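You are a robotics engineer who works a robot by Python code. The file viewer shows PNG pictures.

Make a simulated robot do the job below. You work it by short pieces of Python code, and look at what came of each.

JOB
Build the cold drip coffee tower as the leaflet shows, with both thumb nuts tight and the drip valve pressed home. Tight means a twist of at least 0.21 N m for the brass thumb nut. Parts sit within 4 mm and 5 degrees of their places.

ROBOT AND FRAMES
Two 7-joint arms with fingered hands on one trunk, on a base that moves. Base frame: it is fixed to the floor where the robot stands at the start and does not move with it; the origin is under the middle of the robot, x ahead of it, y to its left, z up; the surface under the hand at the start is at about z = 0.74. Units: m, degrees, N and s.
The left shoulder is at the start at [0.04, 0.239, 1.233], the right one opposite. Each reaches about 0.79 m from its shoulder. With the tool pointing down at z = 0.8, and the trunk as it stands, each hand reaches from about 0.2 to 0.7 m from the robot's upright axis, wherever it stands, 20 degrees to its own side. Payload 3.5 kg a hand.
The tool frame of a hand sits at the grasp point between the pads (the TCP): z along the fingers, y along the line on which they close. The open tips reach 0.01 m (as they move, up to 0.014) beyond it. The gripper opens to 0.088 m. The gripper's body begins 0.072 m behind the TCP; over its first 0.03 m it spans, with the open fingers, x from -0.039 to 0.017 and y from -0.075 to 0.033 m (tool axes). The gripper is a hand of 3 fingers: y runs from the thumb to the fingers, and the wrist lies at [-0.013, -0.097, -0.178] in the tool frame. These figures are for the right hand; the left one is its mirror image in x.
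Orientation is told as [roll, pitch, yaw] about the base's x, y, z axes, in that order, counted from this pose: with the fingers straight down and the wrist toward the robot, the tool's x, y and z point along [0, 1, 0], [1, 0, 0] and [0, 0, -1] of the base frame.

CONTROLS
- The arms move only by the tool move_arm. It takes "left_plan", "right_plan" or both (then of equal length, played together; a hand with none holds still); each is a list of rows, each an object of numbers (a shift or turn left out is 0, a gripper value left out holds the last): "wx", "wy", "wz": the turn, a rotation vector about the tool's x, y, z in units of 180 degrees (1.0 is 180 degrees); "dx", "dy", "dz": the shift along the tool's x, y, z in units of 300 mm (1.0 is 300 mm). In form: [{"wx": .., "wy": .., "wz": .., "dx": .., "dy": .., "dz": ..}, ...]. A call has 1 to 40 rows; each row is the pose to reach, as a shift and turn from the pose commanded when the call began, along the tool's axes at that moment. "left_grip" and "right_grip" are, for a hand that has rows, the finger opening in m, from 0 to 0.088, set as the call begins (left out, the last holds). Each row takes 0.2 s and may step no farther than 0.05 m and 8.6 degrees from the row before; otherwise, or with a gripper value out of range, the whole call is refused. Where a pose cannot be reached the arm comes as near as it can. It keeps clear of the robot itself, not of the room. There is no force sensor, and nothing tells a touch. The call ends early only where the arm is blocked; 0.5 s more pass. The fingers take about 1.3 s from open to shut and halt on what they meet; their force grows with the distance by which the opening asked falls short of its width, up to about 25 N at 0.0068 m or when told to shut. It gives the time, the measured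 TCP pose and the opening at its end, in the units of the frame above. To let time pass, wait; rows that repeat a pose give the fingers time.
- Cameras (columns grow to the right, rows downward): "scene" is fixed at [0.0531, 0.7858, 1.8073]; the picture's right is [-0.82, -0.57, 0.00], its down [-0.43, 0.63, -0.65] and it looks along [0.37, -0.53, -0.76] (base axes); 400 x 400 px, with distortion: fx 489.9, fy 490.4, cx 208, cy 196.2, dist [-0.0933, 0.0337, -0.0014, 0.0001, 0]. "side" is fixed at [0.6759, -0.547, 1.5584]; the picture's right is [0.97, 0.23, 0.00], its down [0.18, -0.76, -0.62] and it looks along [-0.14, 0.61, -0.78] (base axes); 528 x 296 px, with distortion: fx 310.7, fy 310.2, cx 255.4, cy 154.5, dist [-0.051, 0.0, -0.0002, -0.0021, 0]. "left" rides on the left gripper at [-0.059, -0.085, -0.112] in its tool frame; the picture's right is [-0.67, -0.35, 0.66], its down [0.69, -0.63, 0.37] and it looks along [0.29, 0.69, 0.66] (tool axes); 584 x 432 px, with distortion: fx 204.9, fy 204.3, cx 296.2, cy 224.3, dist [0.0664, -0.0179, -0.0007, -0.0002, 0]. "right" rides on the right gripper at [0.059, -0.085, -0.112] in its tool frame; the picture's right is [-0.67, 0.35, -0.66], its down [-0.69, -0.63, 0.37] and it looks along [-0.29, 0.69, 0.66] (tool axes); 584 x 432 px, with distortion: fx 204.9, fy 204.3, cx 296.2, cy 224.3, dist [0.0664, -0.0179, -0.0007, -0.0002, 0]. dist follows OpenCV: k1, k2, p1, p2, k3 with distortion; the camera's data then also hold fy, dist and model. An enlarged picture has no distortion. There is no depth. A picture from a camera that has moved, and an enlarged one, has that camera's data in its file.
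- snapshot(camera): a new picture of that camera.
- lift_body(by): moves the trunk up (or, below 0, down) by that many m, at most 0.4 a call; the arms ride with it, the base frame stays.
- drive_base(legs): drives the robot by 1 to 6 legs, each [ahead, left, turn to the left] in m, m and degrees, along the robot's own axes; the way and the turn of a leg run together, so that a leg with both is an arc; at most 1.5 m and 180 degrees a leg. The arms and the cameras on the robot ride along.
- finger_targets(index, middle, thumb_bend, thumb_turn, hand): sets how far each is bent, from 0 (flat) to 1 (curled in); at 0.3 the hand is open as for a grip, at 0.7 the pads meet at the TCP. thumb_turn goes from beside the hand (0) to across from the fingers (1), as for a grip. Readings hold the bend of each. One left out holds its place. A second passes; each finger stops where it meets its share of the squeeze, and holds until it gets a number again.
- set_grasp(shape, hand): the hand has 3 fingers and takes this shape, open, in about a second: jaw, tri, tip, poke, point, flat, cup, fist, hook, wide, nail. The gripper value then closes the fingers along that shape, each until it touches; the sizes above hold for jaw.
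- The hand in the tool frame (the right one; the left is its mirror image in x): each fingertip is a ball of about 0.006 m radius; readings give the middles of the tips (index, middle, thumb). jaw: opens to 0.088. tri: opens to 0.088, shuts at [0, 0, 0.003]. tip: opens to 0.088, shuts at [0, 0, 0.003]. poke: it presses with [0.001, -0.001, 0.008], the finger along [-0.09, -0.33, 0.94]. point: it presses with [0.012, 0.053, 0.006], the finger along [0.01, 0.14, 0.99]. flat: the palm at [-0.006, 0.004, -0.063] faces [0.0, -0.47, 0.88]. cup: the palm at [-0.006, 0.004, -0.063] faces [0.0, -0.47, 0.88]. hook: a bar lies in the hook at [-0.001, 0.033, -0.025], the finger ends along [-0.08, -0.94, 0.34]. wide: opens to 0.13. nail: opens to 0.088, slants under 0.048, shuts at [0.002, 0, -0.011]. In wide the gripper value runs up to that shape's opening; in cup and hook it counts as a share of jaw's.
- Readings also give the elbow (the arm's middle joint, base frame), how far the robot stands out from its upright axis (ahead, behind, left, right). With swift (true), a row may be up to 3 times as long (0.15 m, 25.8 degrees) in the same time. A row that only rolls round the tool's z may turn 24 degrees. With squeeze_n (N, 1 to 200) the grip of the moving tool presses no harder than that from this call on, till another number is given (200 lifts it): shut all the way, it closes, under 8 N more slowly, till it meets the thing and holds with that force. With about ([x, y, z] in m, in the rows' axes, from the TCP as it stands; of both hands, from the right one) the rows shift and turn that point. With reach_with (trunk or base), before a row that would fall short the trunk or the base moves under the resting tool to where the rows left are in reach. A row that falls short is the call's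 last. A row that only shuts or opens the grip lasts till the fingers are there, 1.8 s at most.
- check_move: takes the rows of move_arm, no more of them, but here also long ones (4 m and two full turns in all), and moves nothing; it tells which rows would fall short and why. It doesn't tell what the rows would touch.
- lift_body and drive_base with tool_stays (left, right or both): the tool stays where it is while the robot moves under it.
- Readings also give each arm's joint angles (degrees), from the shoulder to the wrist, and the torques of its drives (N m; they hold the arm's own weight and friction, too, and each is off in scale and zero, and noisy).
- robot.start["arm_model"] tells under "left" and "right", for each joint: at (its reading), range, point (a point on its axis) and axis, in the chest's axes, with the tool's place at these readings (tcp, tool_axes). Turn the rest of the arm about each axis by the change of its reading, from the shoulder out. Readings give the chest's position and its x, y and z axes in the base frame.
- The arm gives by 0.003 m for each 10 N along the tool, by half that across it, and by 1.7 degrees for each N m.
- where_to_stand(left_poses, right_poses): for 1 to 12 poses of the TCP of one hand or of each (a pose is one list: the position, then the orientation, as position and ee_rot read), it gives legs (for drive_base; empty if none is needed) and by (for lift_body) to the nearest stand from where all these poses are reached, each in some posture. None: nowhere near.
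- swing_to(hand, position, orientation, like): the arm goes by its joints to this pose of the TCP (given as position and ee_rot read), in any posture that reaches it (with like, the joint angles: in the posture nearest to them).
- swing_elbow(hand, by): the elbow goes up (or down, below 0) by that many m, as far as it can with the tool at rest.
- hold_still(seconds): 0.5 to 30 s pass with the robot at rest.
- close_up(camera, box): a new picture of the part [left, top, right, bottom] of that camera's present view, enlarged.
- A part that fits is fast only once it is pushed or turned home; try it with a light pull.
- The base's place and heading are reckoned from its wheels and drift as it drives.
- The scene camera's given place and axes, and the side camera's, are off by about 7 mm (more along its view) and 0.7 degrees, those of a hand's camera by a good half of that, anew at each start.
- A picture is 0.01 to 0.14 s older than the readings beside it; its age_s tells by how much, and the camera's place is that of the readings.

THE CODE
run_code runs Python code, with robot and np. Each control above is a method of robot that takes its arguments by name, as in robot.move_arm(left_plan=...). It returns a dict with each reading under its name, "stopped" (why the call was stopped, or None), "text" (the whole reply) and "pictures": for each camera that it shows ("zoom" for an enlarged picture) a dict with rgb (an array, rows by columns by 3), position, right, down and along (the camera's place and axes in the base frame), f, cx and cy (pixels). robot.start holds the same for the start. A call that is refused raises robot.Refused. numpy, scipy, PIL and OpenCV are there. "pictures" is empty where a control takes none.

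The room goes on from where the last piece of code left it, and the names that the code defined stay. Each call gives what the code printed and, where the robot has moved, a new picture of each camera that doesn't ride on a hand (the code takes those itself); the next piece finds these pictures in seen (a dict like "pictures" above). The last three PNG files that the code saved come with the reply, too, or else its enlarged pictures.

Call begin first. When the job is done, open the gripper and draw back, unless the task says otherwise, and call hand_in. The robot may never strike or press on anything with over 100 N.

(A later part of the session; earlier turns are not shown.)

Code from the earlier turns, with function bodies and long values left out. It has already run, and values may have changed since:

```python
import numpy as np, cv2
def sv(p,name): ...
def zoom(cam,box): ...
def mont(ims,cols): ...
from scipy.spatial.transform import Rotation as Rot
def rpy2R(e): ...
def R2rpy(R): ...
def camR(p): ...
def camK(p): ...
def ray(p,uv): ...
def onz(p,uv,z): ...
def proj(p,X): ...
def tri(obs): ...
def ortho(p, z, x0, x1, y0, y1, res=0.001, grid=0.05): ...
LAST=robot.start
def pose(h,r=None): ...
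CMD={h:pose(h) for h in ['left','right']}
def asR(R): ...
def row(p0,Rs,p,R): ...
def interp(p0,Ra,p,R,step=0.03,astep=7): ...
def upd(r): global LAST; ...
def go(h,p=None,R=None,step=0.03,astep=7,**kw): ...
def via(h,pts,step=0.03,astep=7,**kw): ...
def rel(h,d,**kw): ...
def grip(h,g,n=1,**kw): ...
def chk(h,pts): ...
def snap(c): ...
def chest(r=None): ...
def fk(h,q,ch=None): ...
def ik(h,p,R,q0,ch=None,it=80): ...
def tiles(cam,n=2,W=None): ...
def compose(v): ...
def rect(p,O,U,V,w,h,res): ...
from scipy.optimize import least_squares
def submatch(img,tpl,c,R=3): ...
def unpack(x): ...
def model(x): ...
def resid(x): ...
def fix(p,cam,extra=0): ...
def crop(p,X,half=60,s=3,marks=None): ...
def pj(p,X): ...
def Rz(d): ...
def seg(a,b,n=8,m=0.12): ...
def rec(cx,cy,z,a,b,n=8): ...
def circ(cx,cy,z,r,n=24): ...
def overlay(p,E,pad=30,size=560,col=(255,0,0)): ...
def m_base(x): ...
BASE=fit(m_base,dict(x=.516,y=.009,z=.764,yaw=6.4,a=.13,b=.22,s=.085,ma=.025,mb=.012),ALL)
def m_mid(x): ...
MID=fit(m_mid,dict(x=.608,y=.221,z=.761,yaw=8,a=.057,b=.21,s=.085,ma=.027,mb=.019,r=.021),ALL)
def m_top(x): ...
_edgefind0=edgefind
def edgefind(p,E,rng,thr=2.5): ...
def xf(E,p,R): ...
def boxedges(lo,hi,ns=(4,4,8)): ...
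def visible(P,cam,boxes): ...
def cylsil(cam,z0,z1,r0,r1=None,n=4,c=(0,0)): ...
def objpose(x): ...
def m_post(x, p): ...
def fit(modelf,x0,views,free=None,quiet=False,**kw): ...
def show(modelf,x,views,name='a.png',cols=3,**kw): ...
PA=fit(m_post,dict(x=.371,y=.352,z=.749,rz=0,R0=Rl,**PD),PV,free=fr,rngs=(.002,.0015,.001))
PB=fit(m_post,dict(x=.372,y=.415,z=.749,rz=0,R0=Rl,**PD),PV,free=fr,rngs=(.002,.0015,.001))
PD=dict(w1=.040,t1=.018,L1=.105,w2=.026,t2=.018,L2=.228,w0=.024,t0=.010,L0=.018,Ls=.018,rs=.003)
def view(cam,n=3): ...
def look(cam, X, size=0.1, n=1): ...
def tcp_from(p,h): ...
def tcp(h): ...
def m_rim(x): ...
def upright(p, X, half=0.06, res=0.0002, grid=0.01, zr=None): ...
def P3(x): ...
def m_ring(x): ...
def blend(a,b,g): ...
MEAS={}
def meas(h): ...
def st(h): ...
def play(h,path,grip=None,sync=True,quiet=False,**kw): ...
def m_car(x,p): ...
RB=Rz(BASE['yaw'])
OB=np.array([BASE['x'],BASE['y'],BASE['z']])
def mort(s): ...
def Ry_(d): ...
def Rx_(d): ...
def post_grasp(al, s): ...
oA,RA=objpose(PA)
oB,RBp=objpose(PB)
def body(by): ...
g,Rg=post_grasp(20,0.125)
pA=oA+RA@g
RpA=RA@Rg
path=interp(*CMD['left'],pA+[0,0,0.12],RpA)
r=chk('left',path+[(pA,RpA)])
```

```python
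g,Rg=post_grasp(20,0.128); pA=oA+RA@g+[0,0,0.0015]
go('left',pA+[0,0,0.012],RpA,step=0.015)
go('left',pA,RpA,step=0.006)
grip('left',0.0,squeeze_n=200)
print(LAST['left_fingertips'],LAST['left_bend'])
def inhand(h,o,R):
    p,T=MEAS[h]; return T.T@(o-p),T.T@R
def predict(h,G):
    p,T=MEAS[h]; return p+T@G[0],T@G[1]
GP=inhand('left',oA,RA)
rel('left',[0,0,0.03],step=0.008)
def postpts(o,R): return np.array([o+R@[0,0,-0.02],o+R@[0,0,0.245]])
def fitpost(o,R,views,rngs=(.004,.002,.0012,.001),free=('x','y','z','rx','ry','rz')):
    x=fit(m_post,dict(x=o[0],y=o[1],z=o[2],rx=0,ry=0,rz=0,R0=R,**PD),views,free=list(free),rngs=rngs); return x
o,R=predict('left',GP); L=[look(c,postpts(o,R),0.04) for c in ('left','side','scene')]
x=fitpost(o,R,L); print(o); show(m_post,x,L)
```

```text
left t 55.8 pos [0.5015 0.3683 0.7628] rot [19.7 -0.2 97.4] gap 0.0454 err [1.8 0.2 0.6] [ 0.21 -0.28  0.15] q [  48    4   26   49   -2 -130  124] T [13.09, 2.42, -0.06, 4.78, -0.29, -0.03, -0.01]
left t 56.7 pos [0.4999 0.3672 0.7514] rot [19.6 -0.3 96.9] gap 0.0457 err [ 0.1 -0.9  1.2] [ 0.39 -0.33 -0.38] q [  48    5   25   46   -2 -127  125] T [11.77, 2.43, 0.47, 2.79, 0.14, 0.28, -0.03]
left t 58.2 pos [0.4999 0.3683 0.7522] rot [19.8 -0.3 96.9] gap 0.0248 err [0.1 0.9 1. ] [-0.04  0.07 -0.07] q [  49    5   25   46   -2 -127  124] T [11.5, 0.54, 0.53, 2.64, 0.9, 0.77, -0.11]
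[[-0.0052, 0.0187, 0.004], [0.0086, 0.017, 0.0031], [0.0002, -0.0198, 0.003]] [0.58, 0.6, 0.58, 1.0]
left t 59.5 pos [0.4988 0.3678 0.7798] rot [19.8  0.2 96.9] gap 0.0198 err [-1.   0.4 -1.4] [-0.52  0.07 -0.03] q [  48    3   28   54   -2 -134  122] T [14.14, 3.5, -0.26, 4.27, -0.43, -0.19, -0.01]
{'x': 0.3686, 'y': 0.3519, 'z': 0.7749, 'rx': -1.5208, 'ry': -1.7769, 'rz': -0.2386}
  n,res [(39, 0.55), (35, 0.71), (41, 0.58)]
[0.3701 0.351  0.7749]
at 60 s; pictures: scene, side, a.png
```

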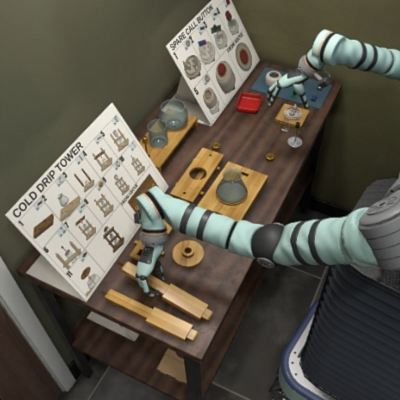

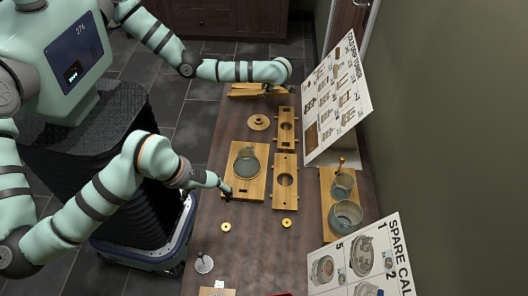

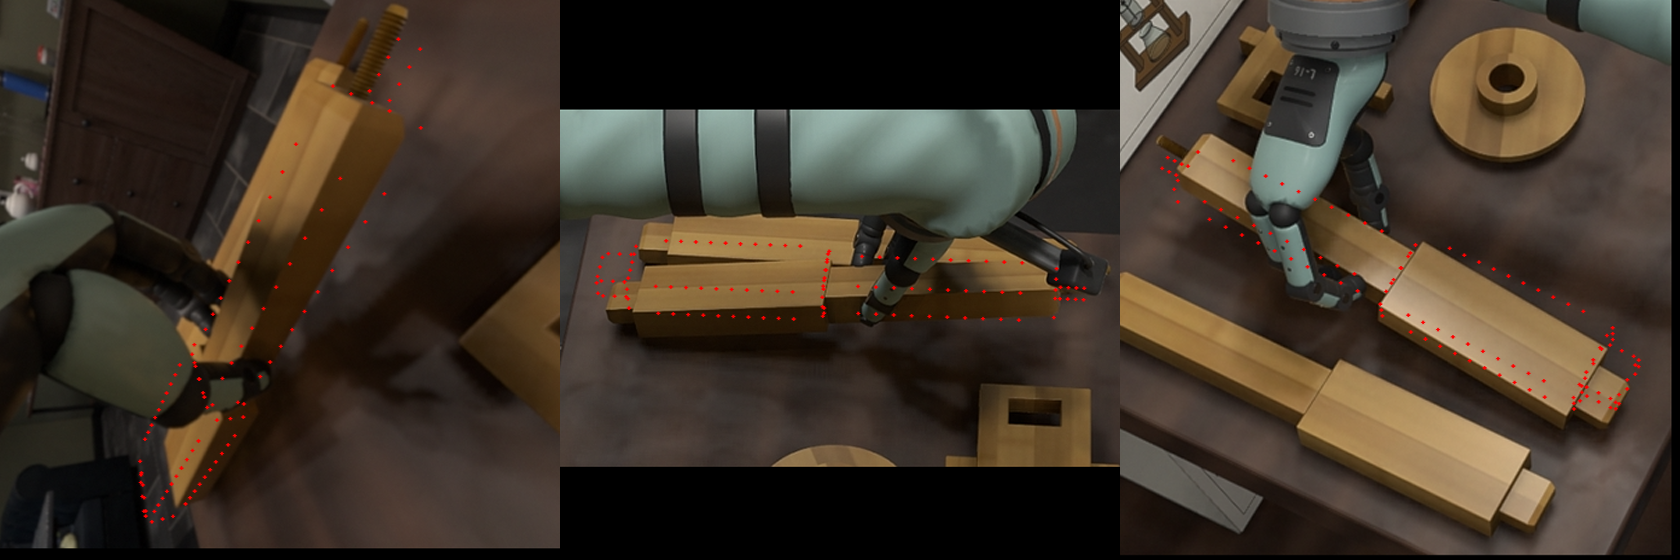

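```python
print(LAST['left_fingertips'],LAST['left_bend'])
def score(modelf,x,views):
    s=0;n=0
    for p in views:
        E=modelf(x,p) if modelf.__code__.co_argcount==2 else modelf(x)
        if E.shape[1]>6: E=E[E[:,6]>.5]
        m=_edgefind0(p,E[:,:6],0.001)
        n+=len(E)
        if len(m): s+=np.sum(np.abs(((pj(p,E[m[:,0].astype(int),:3])-m[:,1:3])*m[:,3:5]).sum(1)/m[:,5]*1000)<0.4)
    return s/max(n,1)
def fitq(o,R,views,modelf=m_post,dims=None,rngs=(.004,.002,.0012,.001),free=('x','y','z','rx','ry','rz'),**kw):
    x=fit(modelf,dict(x=o[0],y=o[1],z=o[2],rx=0,ry=0,rz=0,R0=R,**(dims or PD)),views,free=list(free),rngs=rngs,quiet=True,**kw); return x
best=[]
for a in (5,8,11,14):
    D=Rot.from_rotvec(R[:,0]*np.radians(-a)).as_matrix(); c=MEAS['left'][0]
    x=fitq(c+D@(o-c),D@R,L); best.append((score(m_post,x,L),a,x)); print(best[-1][:2])
x=max(best,key=lambda t:t[0])[2]; o1,R1=objpose(x); print(o1,R1)
G=inhand('left',o1,R1); print('tips in post frame',(np.array(LAST['left_fingertips'])-G[0])@G[1])
show(m_post,x,L)
sv(mont([look(c,MEAS['left'][0],0.05) for c in ('left','side','scene')],3),'b.png')
```

```text
[[-0.0049, 0.0144, 0.0021], [0.0091, 0.0158, 0.0026], [0.0, -0.0167, 0.0019]] [0.62, 0.61, 0.59, 1.0]
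(np.float64(0.45103857566765576), 5)
(np.float64(0.39465875370919884), 8)
(np.float64(0.39465875370919884), 11)
(np.float64(0.3146417445482866), 14)
[0.3716 0.3547 0.7549] [[-0.0887 -0.1505  0.9846]
 [ 0.9958  0.0075  0.0908]
 [-0.021   0.9886  0.1492]]
tips in post frame [[ 0.0157  0.0016  0.133 ]
 [ 0.0166  0.0079  0.1205]
 [-0.0155  0.0035  0.1297]]
at 60 s; pictures: a.png, b.png
```

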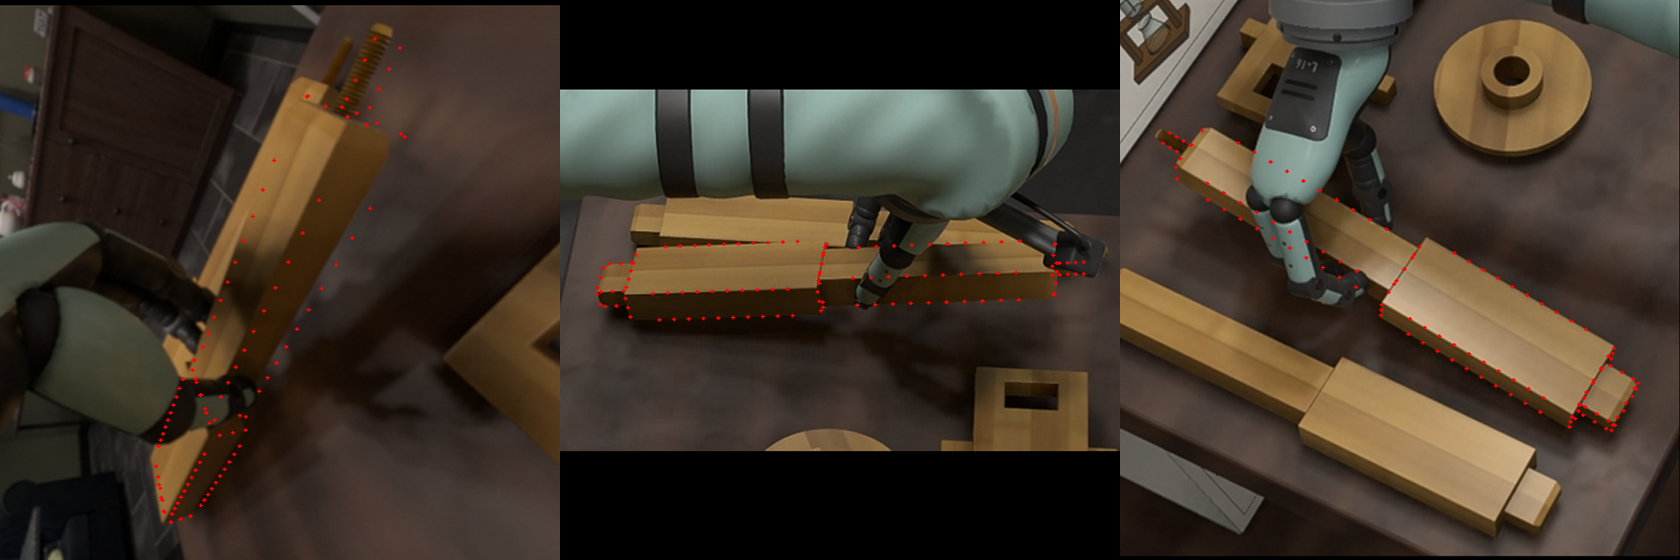

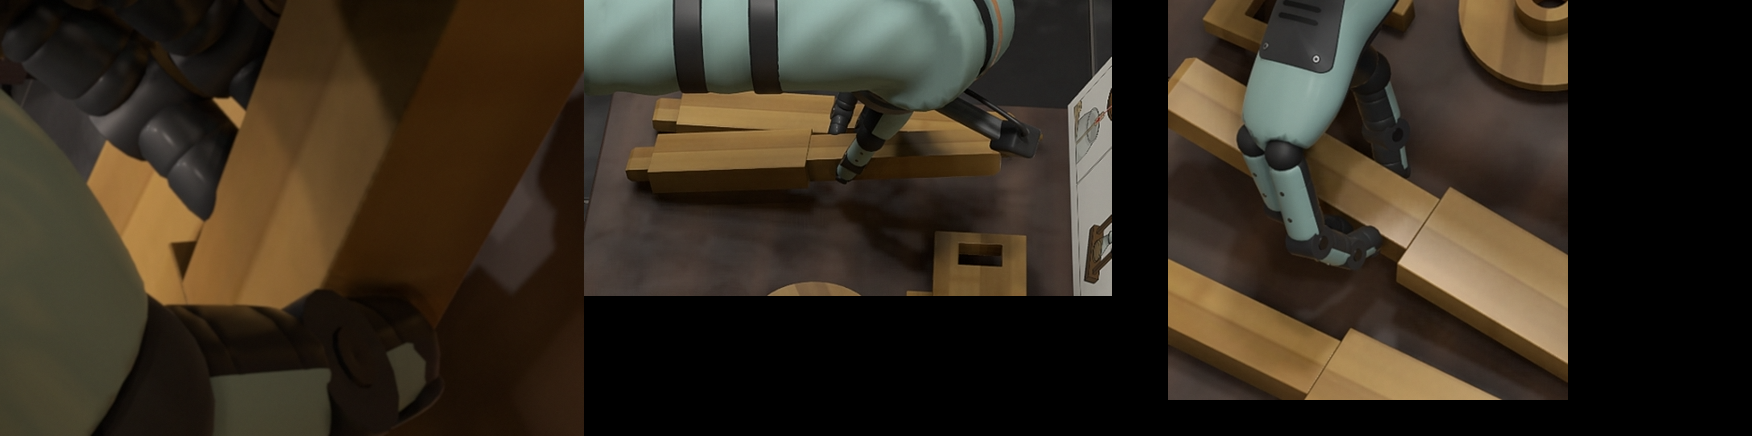

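```python
for k in range(2):
    L=[look(c,postpts(o1,R1),0.04) for c in ('left','side','scene')]
    for vs_ in (L[1:],L[:1]):
        x=fitq(o1,R1,vs_,rngs=(.005,.003,.002,.0012,.001)); o2,R2=objpose(x); print(o2,R2[:,2],R2[:,0],score(m_post,x,vs_))
    upd(robot.hold_still(seconds=2)); st('left'); print(LAST['left_fingertips'])
x=fitq(o1,R1,L[1:]); show(m_post,x,L)
```

```text
[0.3716 0.3548 0.755 ] [0.9847 0.0908 0.1487] [-0.0883  0.9958 -0.0235] 0.6394849785407726
[0.3696 0.3555 0.7571] [0.9849 0.105  0.1374] [-0.1037  0.9945 -0.0173] 0.6057692307692307
left t 61.5 pos [0.4989 0.3679 0.7796] rot [19.8  0.2 97. ] gap 0.0187 err [-0.1  0.2 -0.4] [-0.06  0.02  0.01] q [  48    3   28   54   -2 -134  122] T [13.57, 2.93, -0.26, 4.56, -0.46, -0.18, -0.03]
[[-0.0001, 0.0157, 0.003], [0.0102, 0.0153, 0.003], [0.0017, -0.0174, 0.0022]]
[0.3706 0.3517 0.7478] [0.9711 0.1216 0.2056] [-0.129   0.9914  0.0228] 0.3247863247863248
[0.3687 0.3448 0.7559] [0.9705 0.1823 0.1577] [-0.1876  0.982   0.0196] 0.5961538461538461
left t 63.5 pos [0.4989 0.3679 0.7796] rot [19.8  0.2 97. ] gap 0.0186 err [-0.1  0.3 -0.4] [-0.06  0.02  0.01] q [  48    3   28   54   -2 -134  122] T [13.78, 2.9, -0.15, 4.64, -0.47, -0.17, -0.02]
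[[-0.0015, 0.0142, 0.0032], [0.0096, 0.0158, 0.0033], [0.006, -0.0166, 0.0009]]
at 64 s; pictures: scene, side, a.png
```

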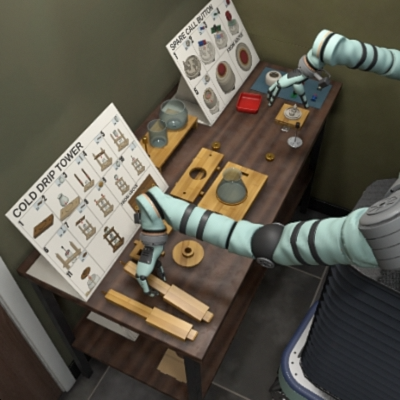

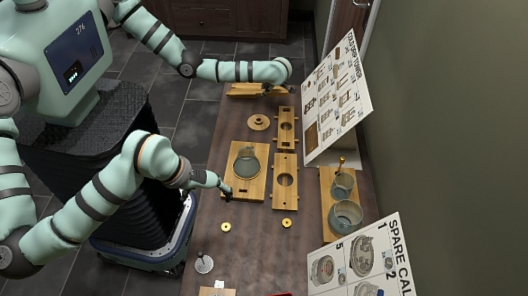

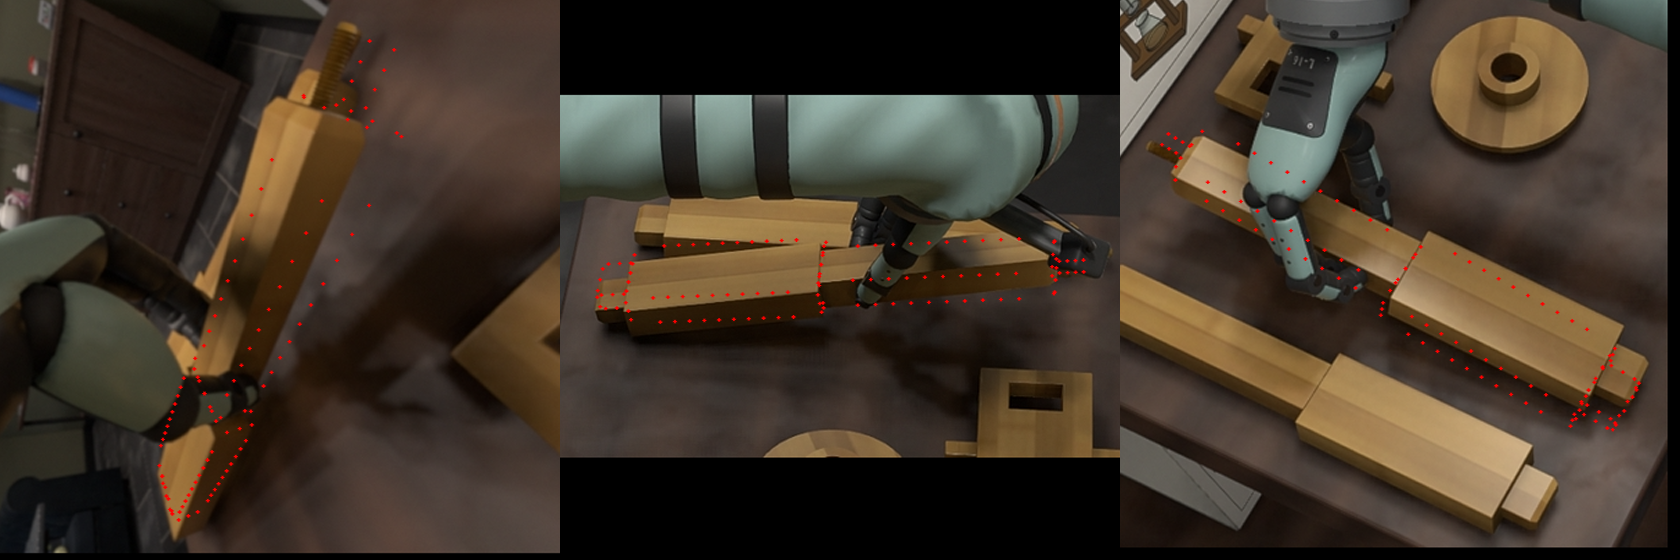

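```python
go('left',[0.499,0.362,0.7535],None,step=0.008,sync=False)
grip('left',0.045)
rel('left',[0,0,0.05],step=0.015)
L=[look(c,postpts(oA,RA),0.06) for c in ('left','side','scene')]
def fitflat(o,R,views,dy=(-.012,-.008,-.004,0,.004),da=(-4,-2,0,2,4,6)):
    best=[]
    for a in da:
        for d in dy:
            c=o+R@[0,0,.12]; D=Rz(a)
            x=fitq(c+D@(o-c)+[0,d,0],D@R,views,free=('x','y','rz'),rngs=(.003,.0015)); best.append((score(m_post,x,views),x))
    s,x=max(best,key=lambda t:t[0]); x=fitq(*objpose(x),views,free=('x','y','rz'),rngs=(.0015,.001)); print('score',s); return x
x=fitflat(oA,RA,L[1:]); oA,RA=objpose(x); print(oA,RA[:,2]); show(m_post,x,L)
```

```text
left t 64.8 pos [0.4998 0.3619 0.7542] rot [20.   0.2 96.8] gap 0.0191 err [ 0.8 -0.1  0.7] [-0.07  0.15 -0.1 ] q [  48    4   24   47    0 -129  126] T [13.25, 3.04, -0.18, 4.42, -0.32, -0.11, -0.03]
left t 66.3 pos [0.4997 0.3621 0.7543] rot [19.9  0.2 96.9] gap 0.0441 err [0.7 0.1 0.8] [-0.07  0.09 -0.07] q [  48    4   24   47    0 -129  126] T [13.17, 2.72, 0.06, 4.21, -0.34, -0.1, 0.04]
left t 67.5 pos [0.4998 0.361  0.8043] rot [19.8  0.2 96.9] gap 0.0441 err [ 0.8 -1.   0.8] [-0.07 -0.03 -0.03] q [  49    1   28   58    0 -139  123] T [14.05, 3.05, -0.32, 4.09, -0.43, -0.1, 0.05]
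score 0.6447368421052632
[0.3671 0.3458 0.7472] [0.9939 0.1099 0.    ]
at 68 s; pictures: scene, side, a.png
```

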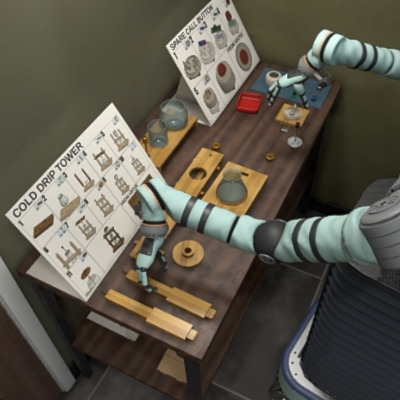

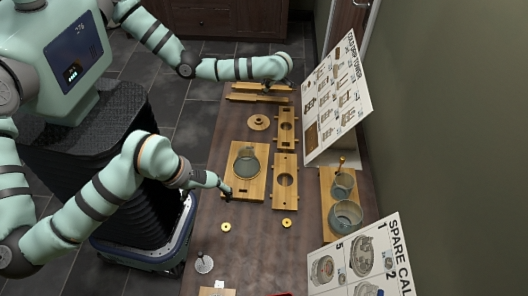

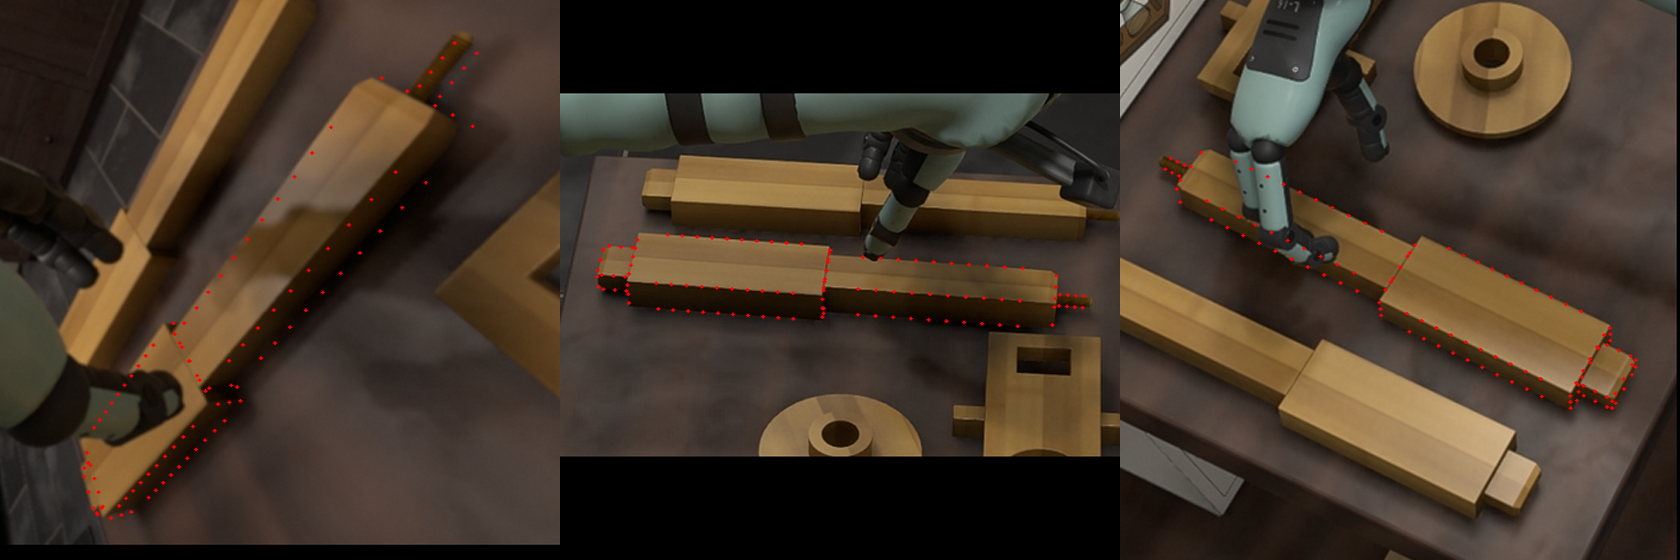

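```python
def post_x(o,R): return dict(x=o[0],y=o[1],z=o[2],rx=0,ry=0,rz=0,R0=R,**PD)
def moved(p,d):
    R=camR(p); q={k:v for k,v in p.items()}; q['position']=np.array(p['position'])+R@d[:3]
    R=R@Rot.from_rotvec(d[3:]).as_matrix(); q['right'],q['down'],q['along']=R.T; return q
def with7(E): return E if E.shape[1]==7 else np.c_[E,np.ones(len(E))]
def register(p,Ef,rngs=(.004,.0025,.0015,.001),sp=(.002,.004),quiet=False):
    if '_g' not in p: p['_g']=cv2.GaussianBlur(p['rgb'].astype(np.float32),(0,0),0.8)
    d=np.zeros(6)
    for rng in rngs:
        q=moved(p,d); E=Ef(q); m=edgefind(q,E,rng); X=E[m[:,0].astype(int),:3]
        def r(v): 
            u=pj(moved(p,v),X); return np.r_[((u-m[:,1:3])*m[:,3:5]).sum(1)/m[:,5]*1000,0.3*v[:3]/sp[0],0.3*v[3:]/sp[1]]
        s=least_squares(r,d,loss='cauchy',f_scale=rng*250,x_scale=0.001); d=s.x
    if not quiet: print('reg cam mm',(d[:3]*1000).round(1),'world',(camR(p)@d[:3]*1000).round(1),'deg',np.degrees(d[3:]).round(2),'n',len(m),'med',np.median(np.abs(s.fun[:-6])).round(2))
    q=moved(p,d); q['d']=d; return q
V1=view('left')
Ef=lambda p: np.vstack([m_post(post_x(oA,RA),p),m_post(post_x(oB,RBp),p),with7(m_mid(MID))])
V1r=register(V1,Ef); E=Ef(V1r); 
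def draw(p,E,s=1):
    im=p['rgb'].copy(); E=with7(E); E=E[E[:,6]>.5]; E=E[((E[:,:3]-p['position'])@camR(p))[:,2]>0.02]
    for q in pj(p,E[:,:3]):
        if abs(q).max()<5000: cv2.circle(im,(int(q[0]*16),int(q[1]*16)),24,(255,0,0),-1,cv2.LINE_AA,4)
    return im
sv(draw(V1r,E),'a.png')
```

```text
reg cam mm [ 1.3 -0.1 -2.2] world [ 1.9 -1.7  0.1] deg [ 0.11  0.1  -0.01] n 163 med 0.14
at 68 s; pictures: a.png
```

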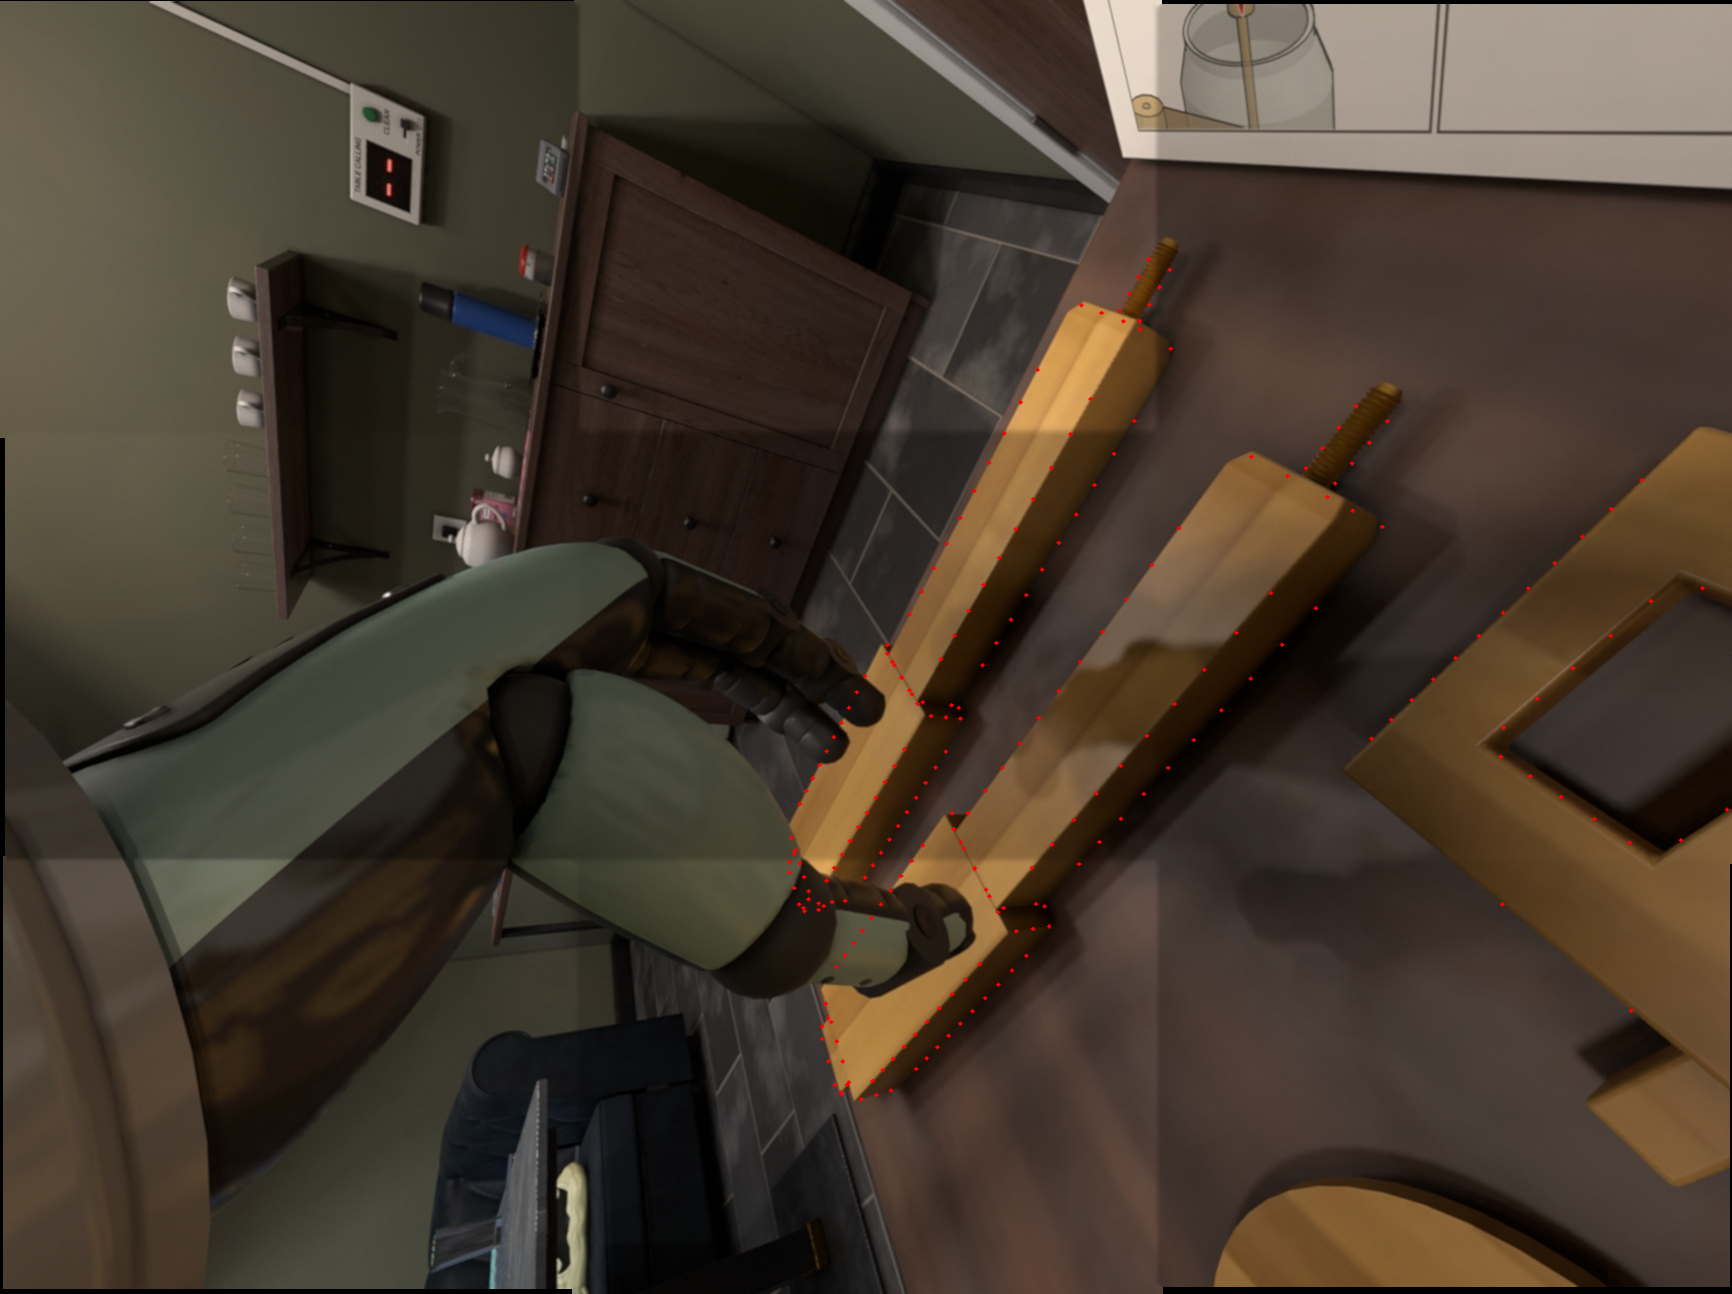

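```python
def tips(h):
    p,T=MEAS[h]; return p+np.array(LAST[h+'_fingertips'])@T.T
def ballE(c,p,r=0.006,n=16):
    d=c-p['position']; d/=np.linalg.norm(d); a=np.cross(d,[0,0,1.]); a/=np.linalg.norm(a); b=np.cross(d,a); t=np.linspace(0,2*np.pi,n,endpoint=False)[:,None]
    return np.c_[c+r*(np.cos(t)*a+np.sin(t)*b),-np.sin(t)*a+np.cos(t)*b]
def showtips(h,cams,name='b.png',size=0.05):
    T=tips(h); ims=[]
    for c in cams:
        p=look(c,T,size); ims.append(overlay(p,np.vstack([ballE(t,p) for t in T]),pad=60,size=560))
    sv(mont(ims,3),name)
g,Rg=post_grasp(20,0.093); pA=oA+RA@g+[-0.001,0.001,0.002]; RpA=RA@Rg
go('left',pA+[0,0,0.03],RpA,step=0.015,grip=0.054)
go('left',pA+[0,0,0.003],RpA,step=0.008)
print((tips('left')-oA)@RA)
showtips('left',['left','side','scene'])
```

```text
left t 68.8 pos [0.4606 0.3576 0.7814] rot [20.3 -0.  96.3] gap 0.052 err [0.4 0.4 0.7] [ 0.01  0.35 -0.05] q [  40   -2   25   70    1 -141  122] T [12.34, 1.66, -0.19, 4.28, -0.46, -0.06, 0.06]
left t 70.0 pos [0.46   0.3586 0.7525] rot [19.9  0.1 96.4] gap 0.052 err [-0.2  1.4 -1.2] [-0.05 -0.06  0.04] q [  39   -1   24   64    0 -135  123] T [12.16, 2.43, -0.14, 3.92, -0.39, -0.03, 0.03]
[[ 0.0359  0.0004  0.097 ]
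 [ 0.0358  0.0062  0.0834]
 [-0.0311  0.0034  0.0935]]
at 70 s; pictures: scene, side, b.png
```

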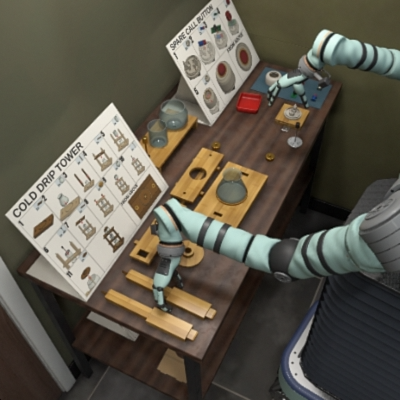

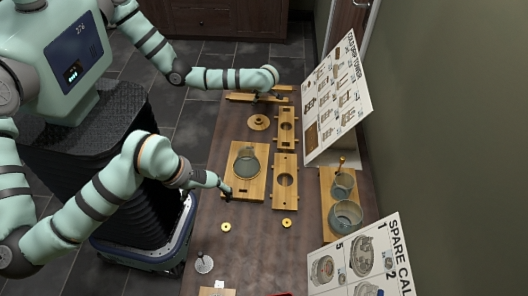

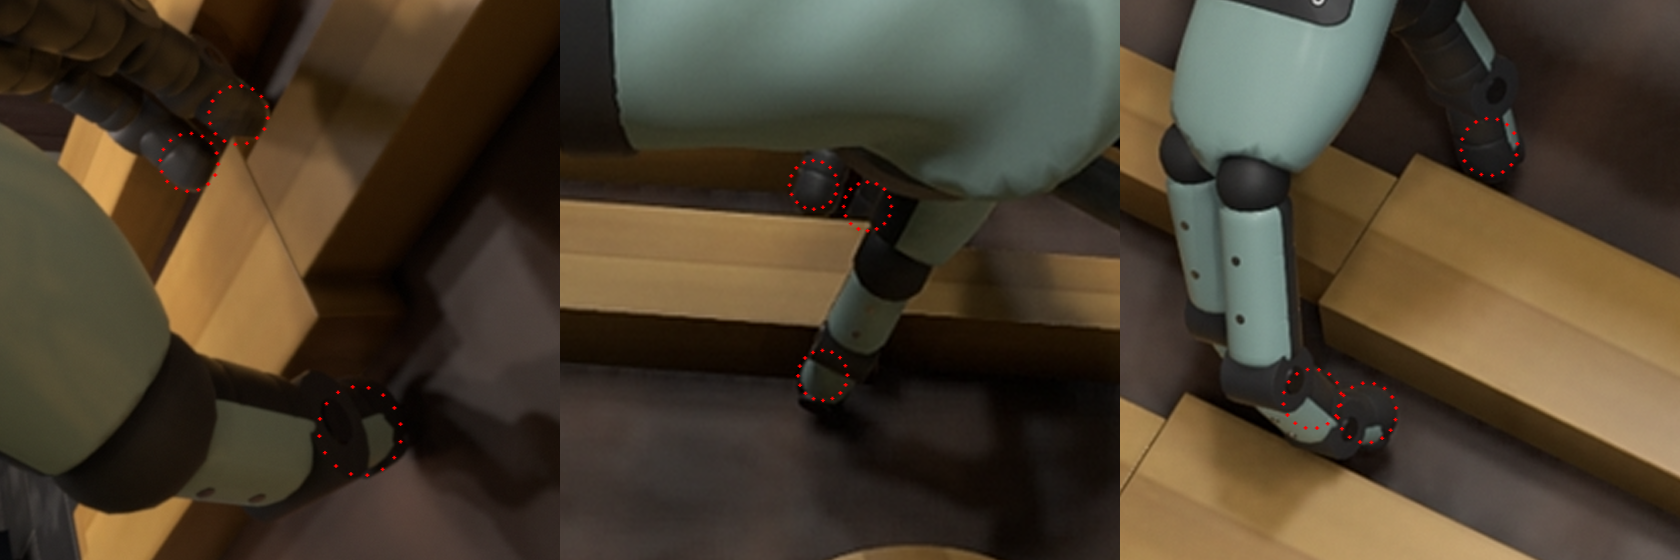

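```python
rel('left',[0,-0.0015,-0.002],sync=False)
grip('left',0.0,squeeze_n=15)
print((tips('left')-oA)@RA)
GP=inhand('left',oA,RA)
rel('left',[0,0,0.012],step=0.004)
def track(h,G,cams=('side','scene'),shw=False,rngs=(.004,.002,.0012,.001)):
    o,R=predict(h,G); L=[look(c,postpts(o,R),0.05) for c in cams]
    x=fitq(o,R,L,rngs=rngs); o2,R2=objpose(x); G2=inhand(h,o2,R2)
    print('post',o2,'axis',R2[:,2],'score',round(score(m_post,x,L),2),'change deg (tool)',np.degrees(Rot.from_matrix(G2[1]@G[1].T).as_rotvec()).round(2))
    print('  tips',((tips(h)-o2)@R2*1000).round(1).tolist())
    if shw: show(m_post,x,L)
    return G2,o2,R2
GP,o,R=track('left',GP)
upd(robot.hold_still(seconds=3)); st('left')
GP,o,R=track('left',GP,shw=True)
```

```text
left t 70.4 pos [0.4597 0.3561 0.7513] rot [19.9 -0.1 96.4] gap 0.0527 err [-0.3 -0.8  0.5] [ 0.12 -0.03  0.05] q [  39   -1   24   65    0 -135  123] T [10.77, 0.87, -0.06, 3.65, -0.15, 0.05, -0.01]
left t 71.7 pos [0.4594 0.3563 0.7517] rot [19.9 -0.2 96.4] gap 0.038 err [-0.5 -0.6  0.9] [0.23 0.02 0.07] q [  39   -1   24   64    0 -135  123] T [10.95, 0.27, 0.01, 3.8, 0.32, 0.37, -0.02]
[[ 0.024  -0.0009  0.0962]
 [ 0.0251  0.0048  0.0822]
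 [-0.0279  0.0023  0.0926]]
left t 72.8 pos [0.4592 0.3566 0.7629] rot [19.9  0.  96.3] gap 0.0347 err [-0.8 -0.2  0.1] [ 0.02 -0.08 -0.02] q [  39   -2   24   67    0 -137  123] T [12.57, 2.29, -0.56, 4.3, -0.48, -0.17, 0.02]
post [0.3674 0.3443 0.7593] axis [ 0.9938  0.11   -0.0184] score 0.71 change deg (tool) [-0.28  1.13 -0.21]
  tips [[24.3, 0.7, 96.4], [24.6, 6.4, 83.2], [-22.6, 4.1, 91.4]]
left t 75.8 pos [0.4593 0.3567 0.763 ] rot [19.9  0.  96.3] gap 0.0341 err [-0.1  0.1  0.1] [ 0.02 -0.01  0.  ] q [  39   -2   24   67    0 -137  123] T [12.3, 1.96, -0.56, 4.74, -0.44, -0.14, -0.02]
post [0.3673 0.3455 0.7591] axis [ 0.995   0.0985 -0.0181] score 0.69 change deg (tool) [-0.07 -0.02  0.68]
  tips [[23.2, 0.5, 96.4], [24.2, 5.3, 82.1], [-22.6, 4.2, 91.7]]
at 76 s; pictures: scene, side, a.png
```

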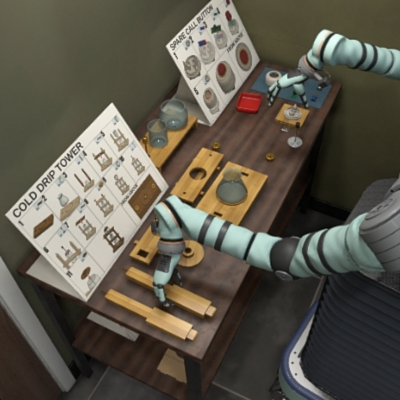

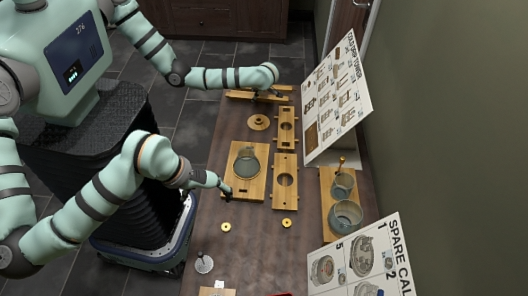

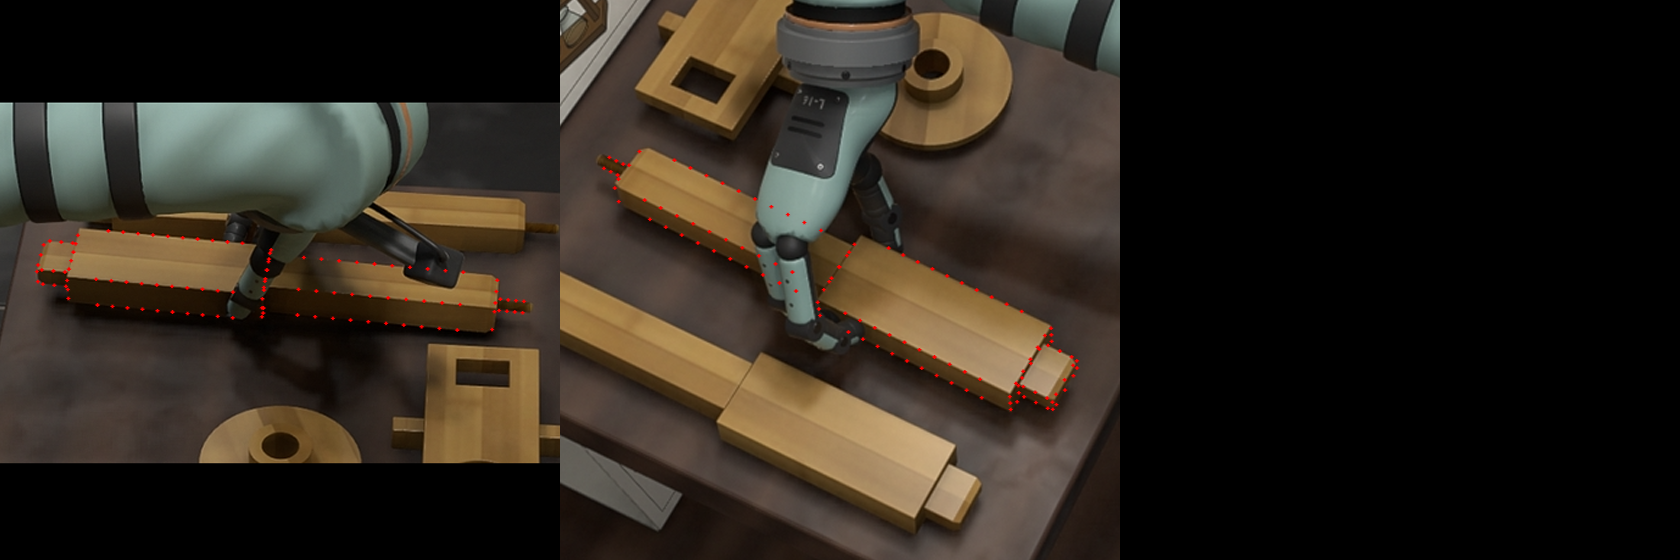

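```python
def tool_for(G,o,R):
    T=R@G[1].T; return o-T@G[0],T
go('right',[0.46,-0.22,0.90],[0,0,35],quiet=True)
p1,T1=tool_for(GP,mort(1)+[0,0.06,0.09],RB)
path=interp(*CMD['left'],CMD['left'][0]+[0,0,0.12],CMD['left'][1],step=0.02)
path+=interp(*path[-1],p1,T1,step=0.02,astep=6)
r=chk('left',path)
if 'every row' in r['text']:
    play('left',path)
    GP,o,R=track('left',GP,shw=True,rngs=(.006,.004,.002,.001))
```

```text
every row is in reach
left fingertips at the last pose, as now bent (base frame): [[0.53, 0.155, 0.952], [0.53, 0.159, 0.938], [0.483, 0.152, 0.948]]
left t 82.9 pos [0.5091 0.158  0.9478] rot [-70.9   0.6   6.6] gap 0.0337 err [ 1.4 -0.  -0.6] [ 0.3  -0.02  0.15] q [ 15  14   9 107  85 -72  52] T [8.26, 2.1, 2.48, 5.12, 0.38, 0.71, 0.02]
post [0.5079 0.1549 0.8526] axis [ 0.0099 -0.0035  0.9999] score 0.51 change deg (tool) [-0.39 -0.04 -0.77]
  tips [[22.5, -1.2, 98.7], [23.4, 3.7, 85.3], [-24.1, 2.3, 94.1]]
at 83 s; pictures: scene, side, a.png
```

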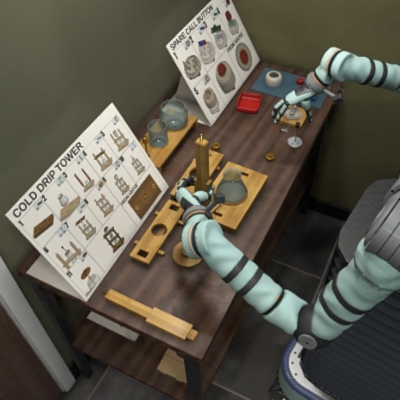

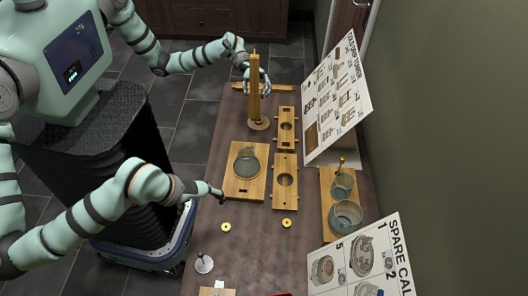

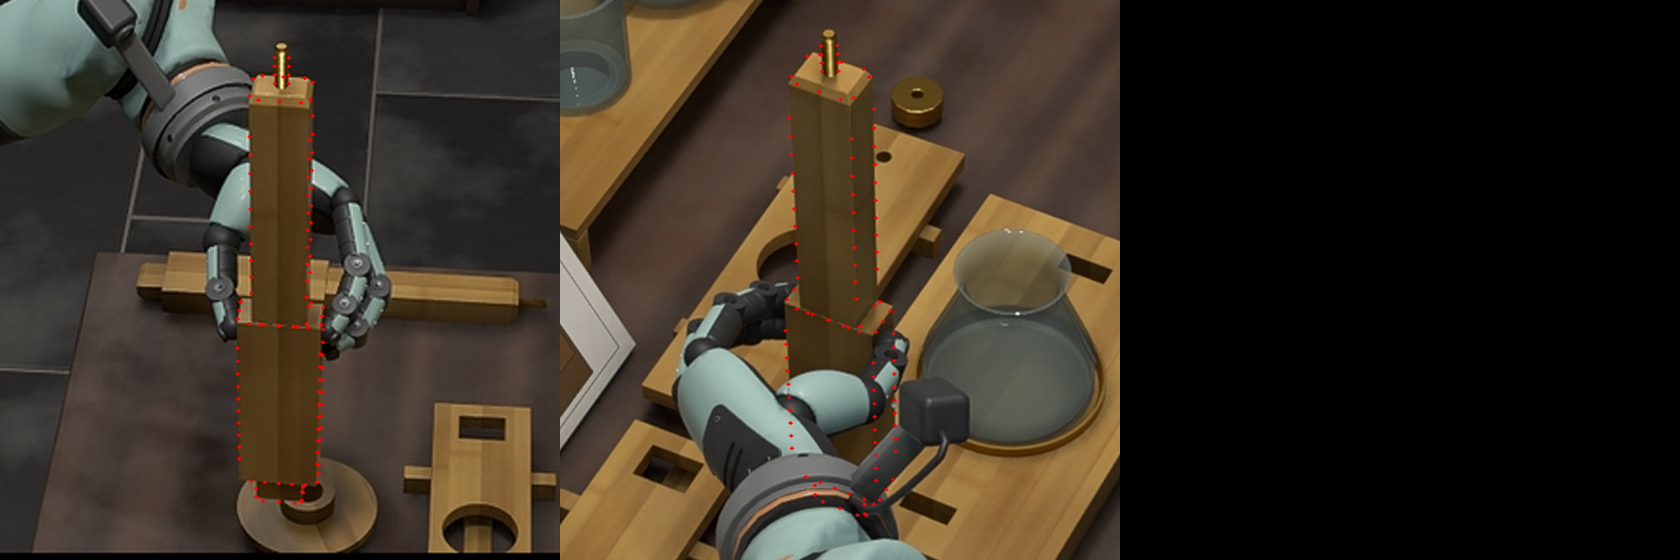

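```python
def tgt(G,o,R=None): return tool_for(G,o,RB if R is None else R)
pts=[tgt(GP,mort(1)+[0,0.04,0.125]),tgt(GP,mort(-1)+[0,0,0.125]),tgt(GP,mort(-1)+[0,0,0.048])]
path=[];c=CMD['left']
for p_,T_ in pts: path+=interp(*c,p_,T_,step=0.02); c=(p_,T_)
r=chk('left',path)
if 'every row' in r['text']:
    play('left',path)
    GP,o,R=track('left',GP,shw=True,cams=('side','scene','right'))
    sv(mont([look(c,[mort(-1),mort(0)+[0,0,0.1]],0.12) for c in ('side','scene','right','left')],2),'b.png')
```

```text
every row is in reach
left fingertips at the last pose, as now bent (base frame): [[0.547, -0.077, 0.913], [0.547, -0.072, 0.899], [0.5, -0.079, 0.909]]
left t 87.3 pos [ 0.5249 -0.0742  0.9101] rot [-71.3  -0.1   5.7] gap 0.0338 err [-0.8 -1.   1. ] [-0.12 -0.16 -0.17] q [ 30  12 -34  93  37 -33  82] T [10.74, -1.88, 3.72, 4.95, 0.03, 0.73, 0.0]
post [ 0.5232 -0.0778  0.814 ] axis [ 0.0043 -0.0075  1.    ] score 0.49 change deg (tool) [ 0.56  0.59 -0.19]
  tips [[23.0, 0.7, 99.0], [24.5, 4.7, 86.2], [-23.0, 3.0, 94.8]]
at 87 s; pictures: scene, side, a.png, b.png
```

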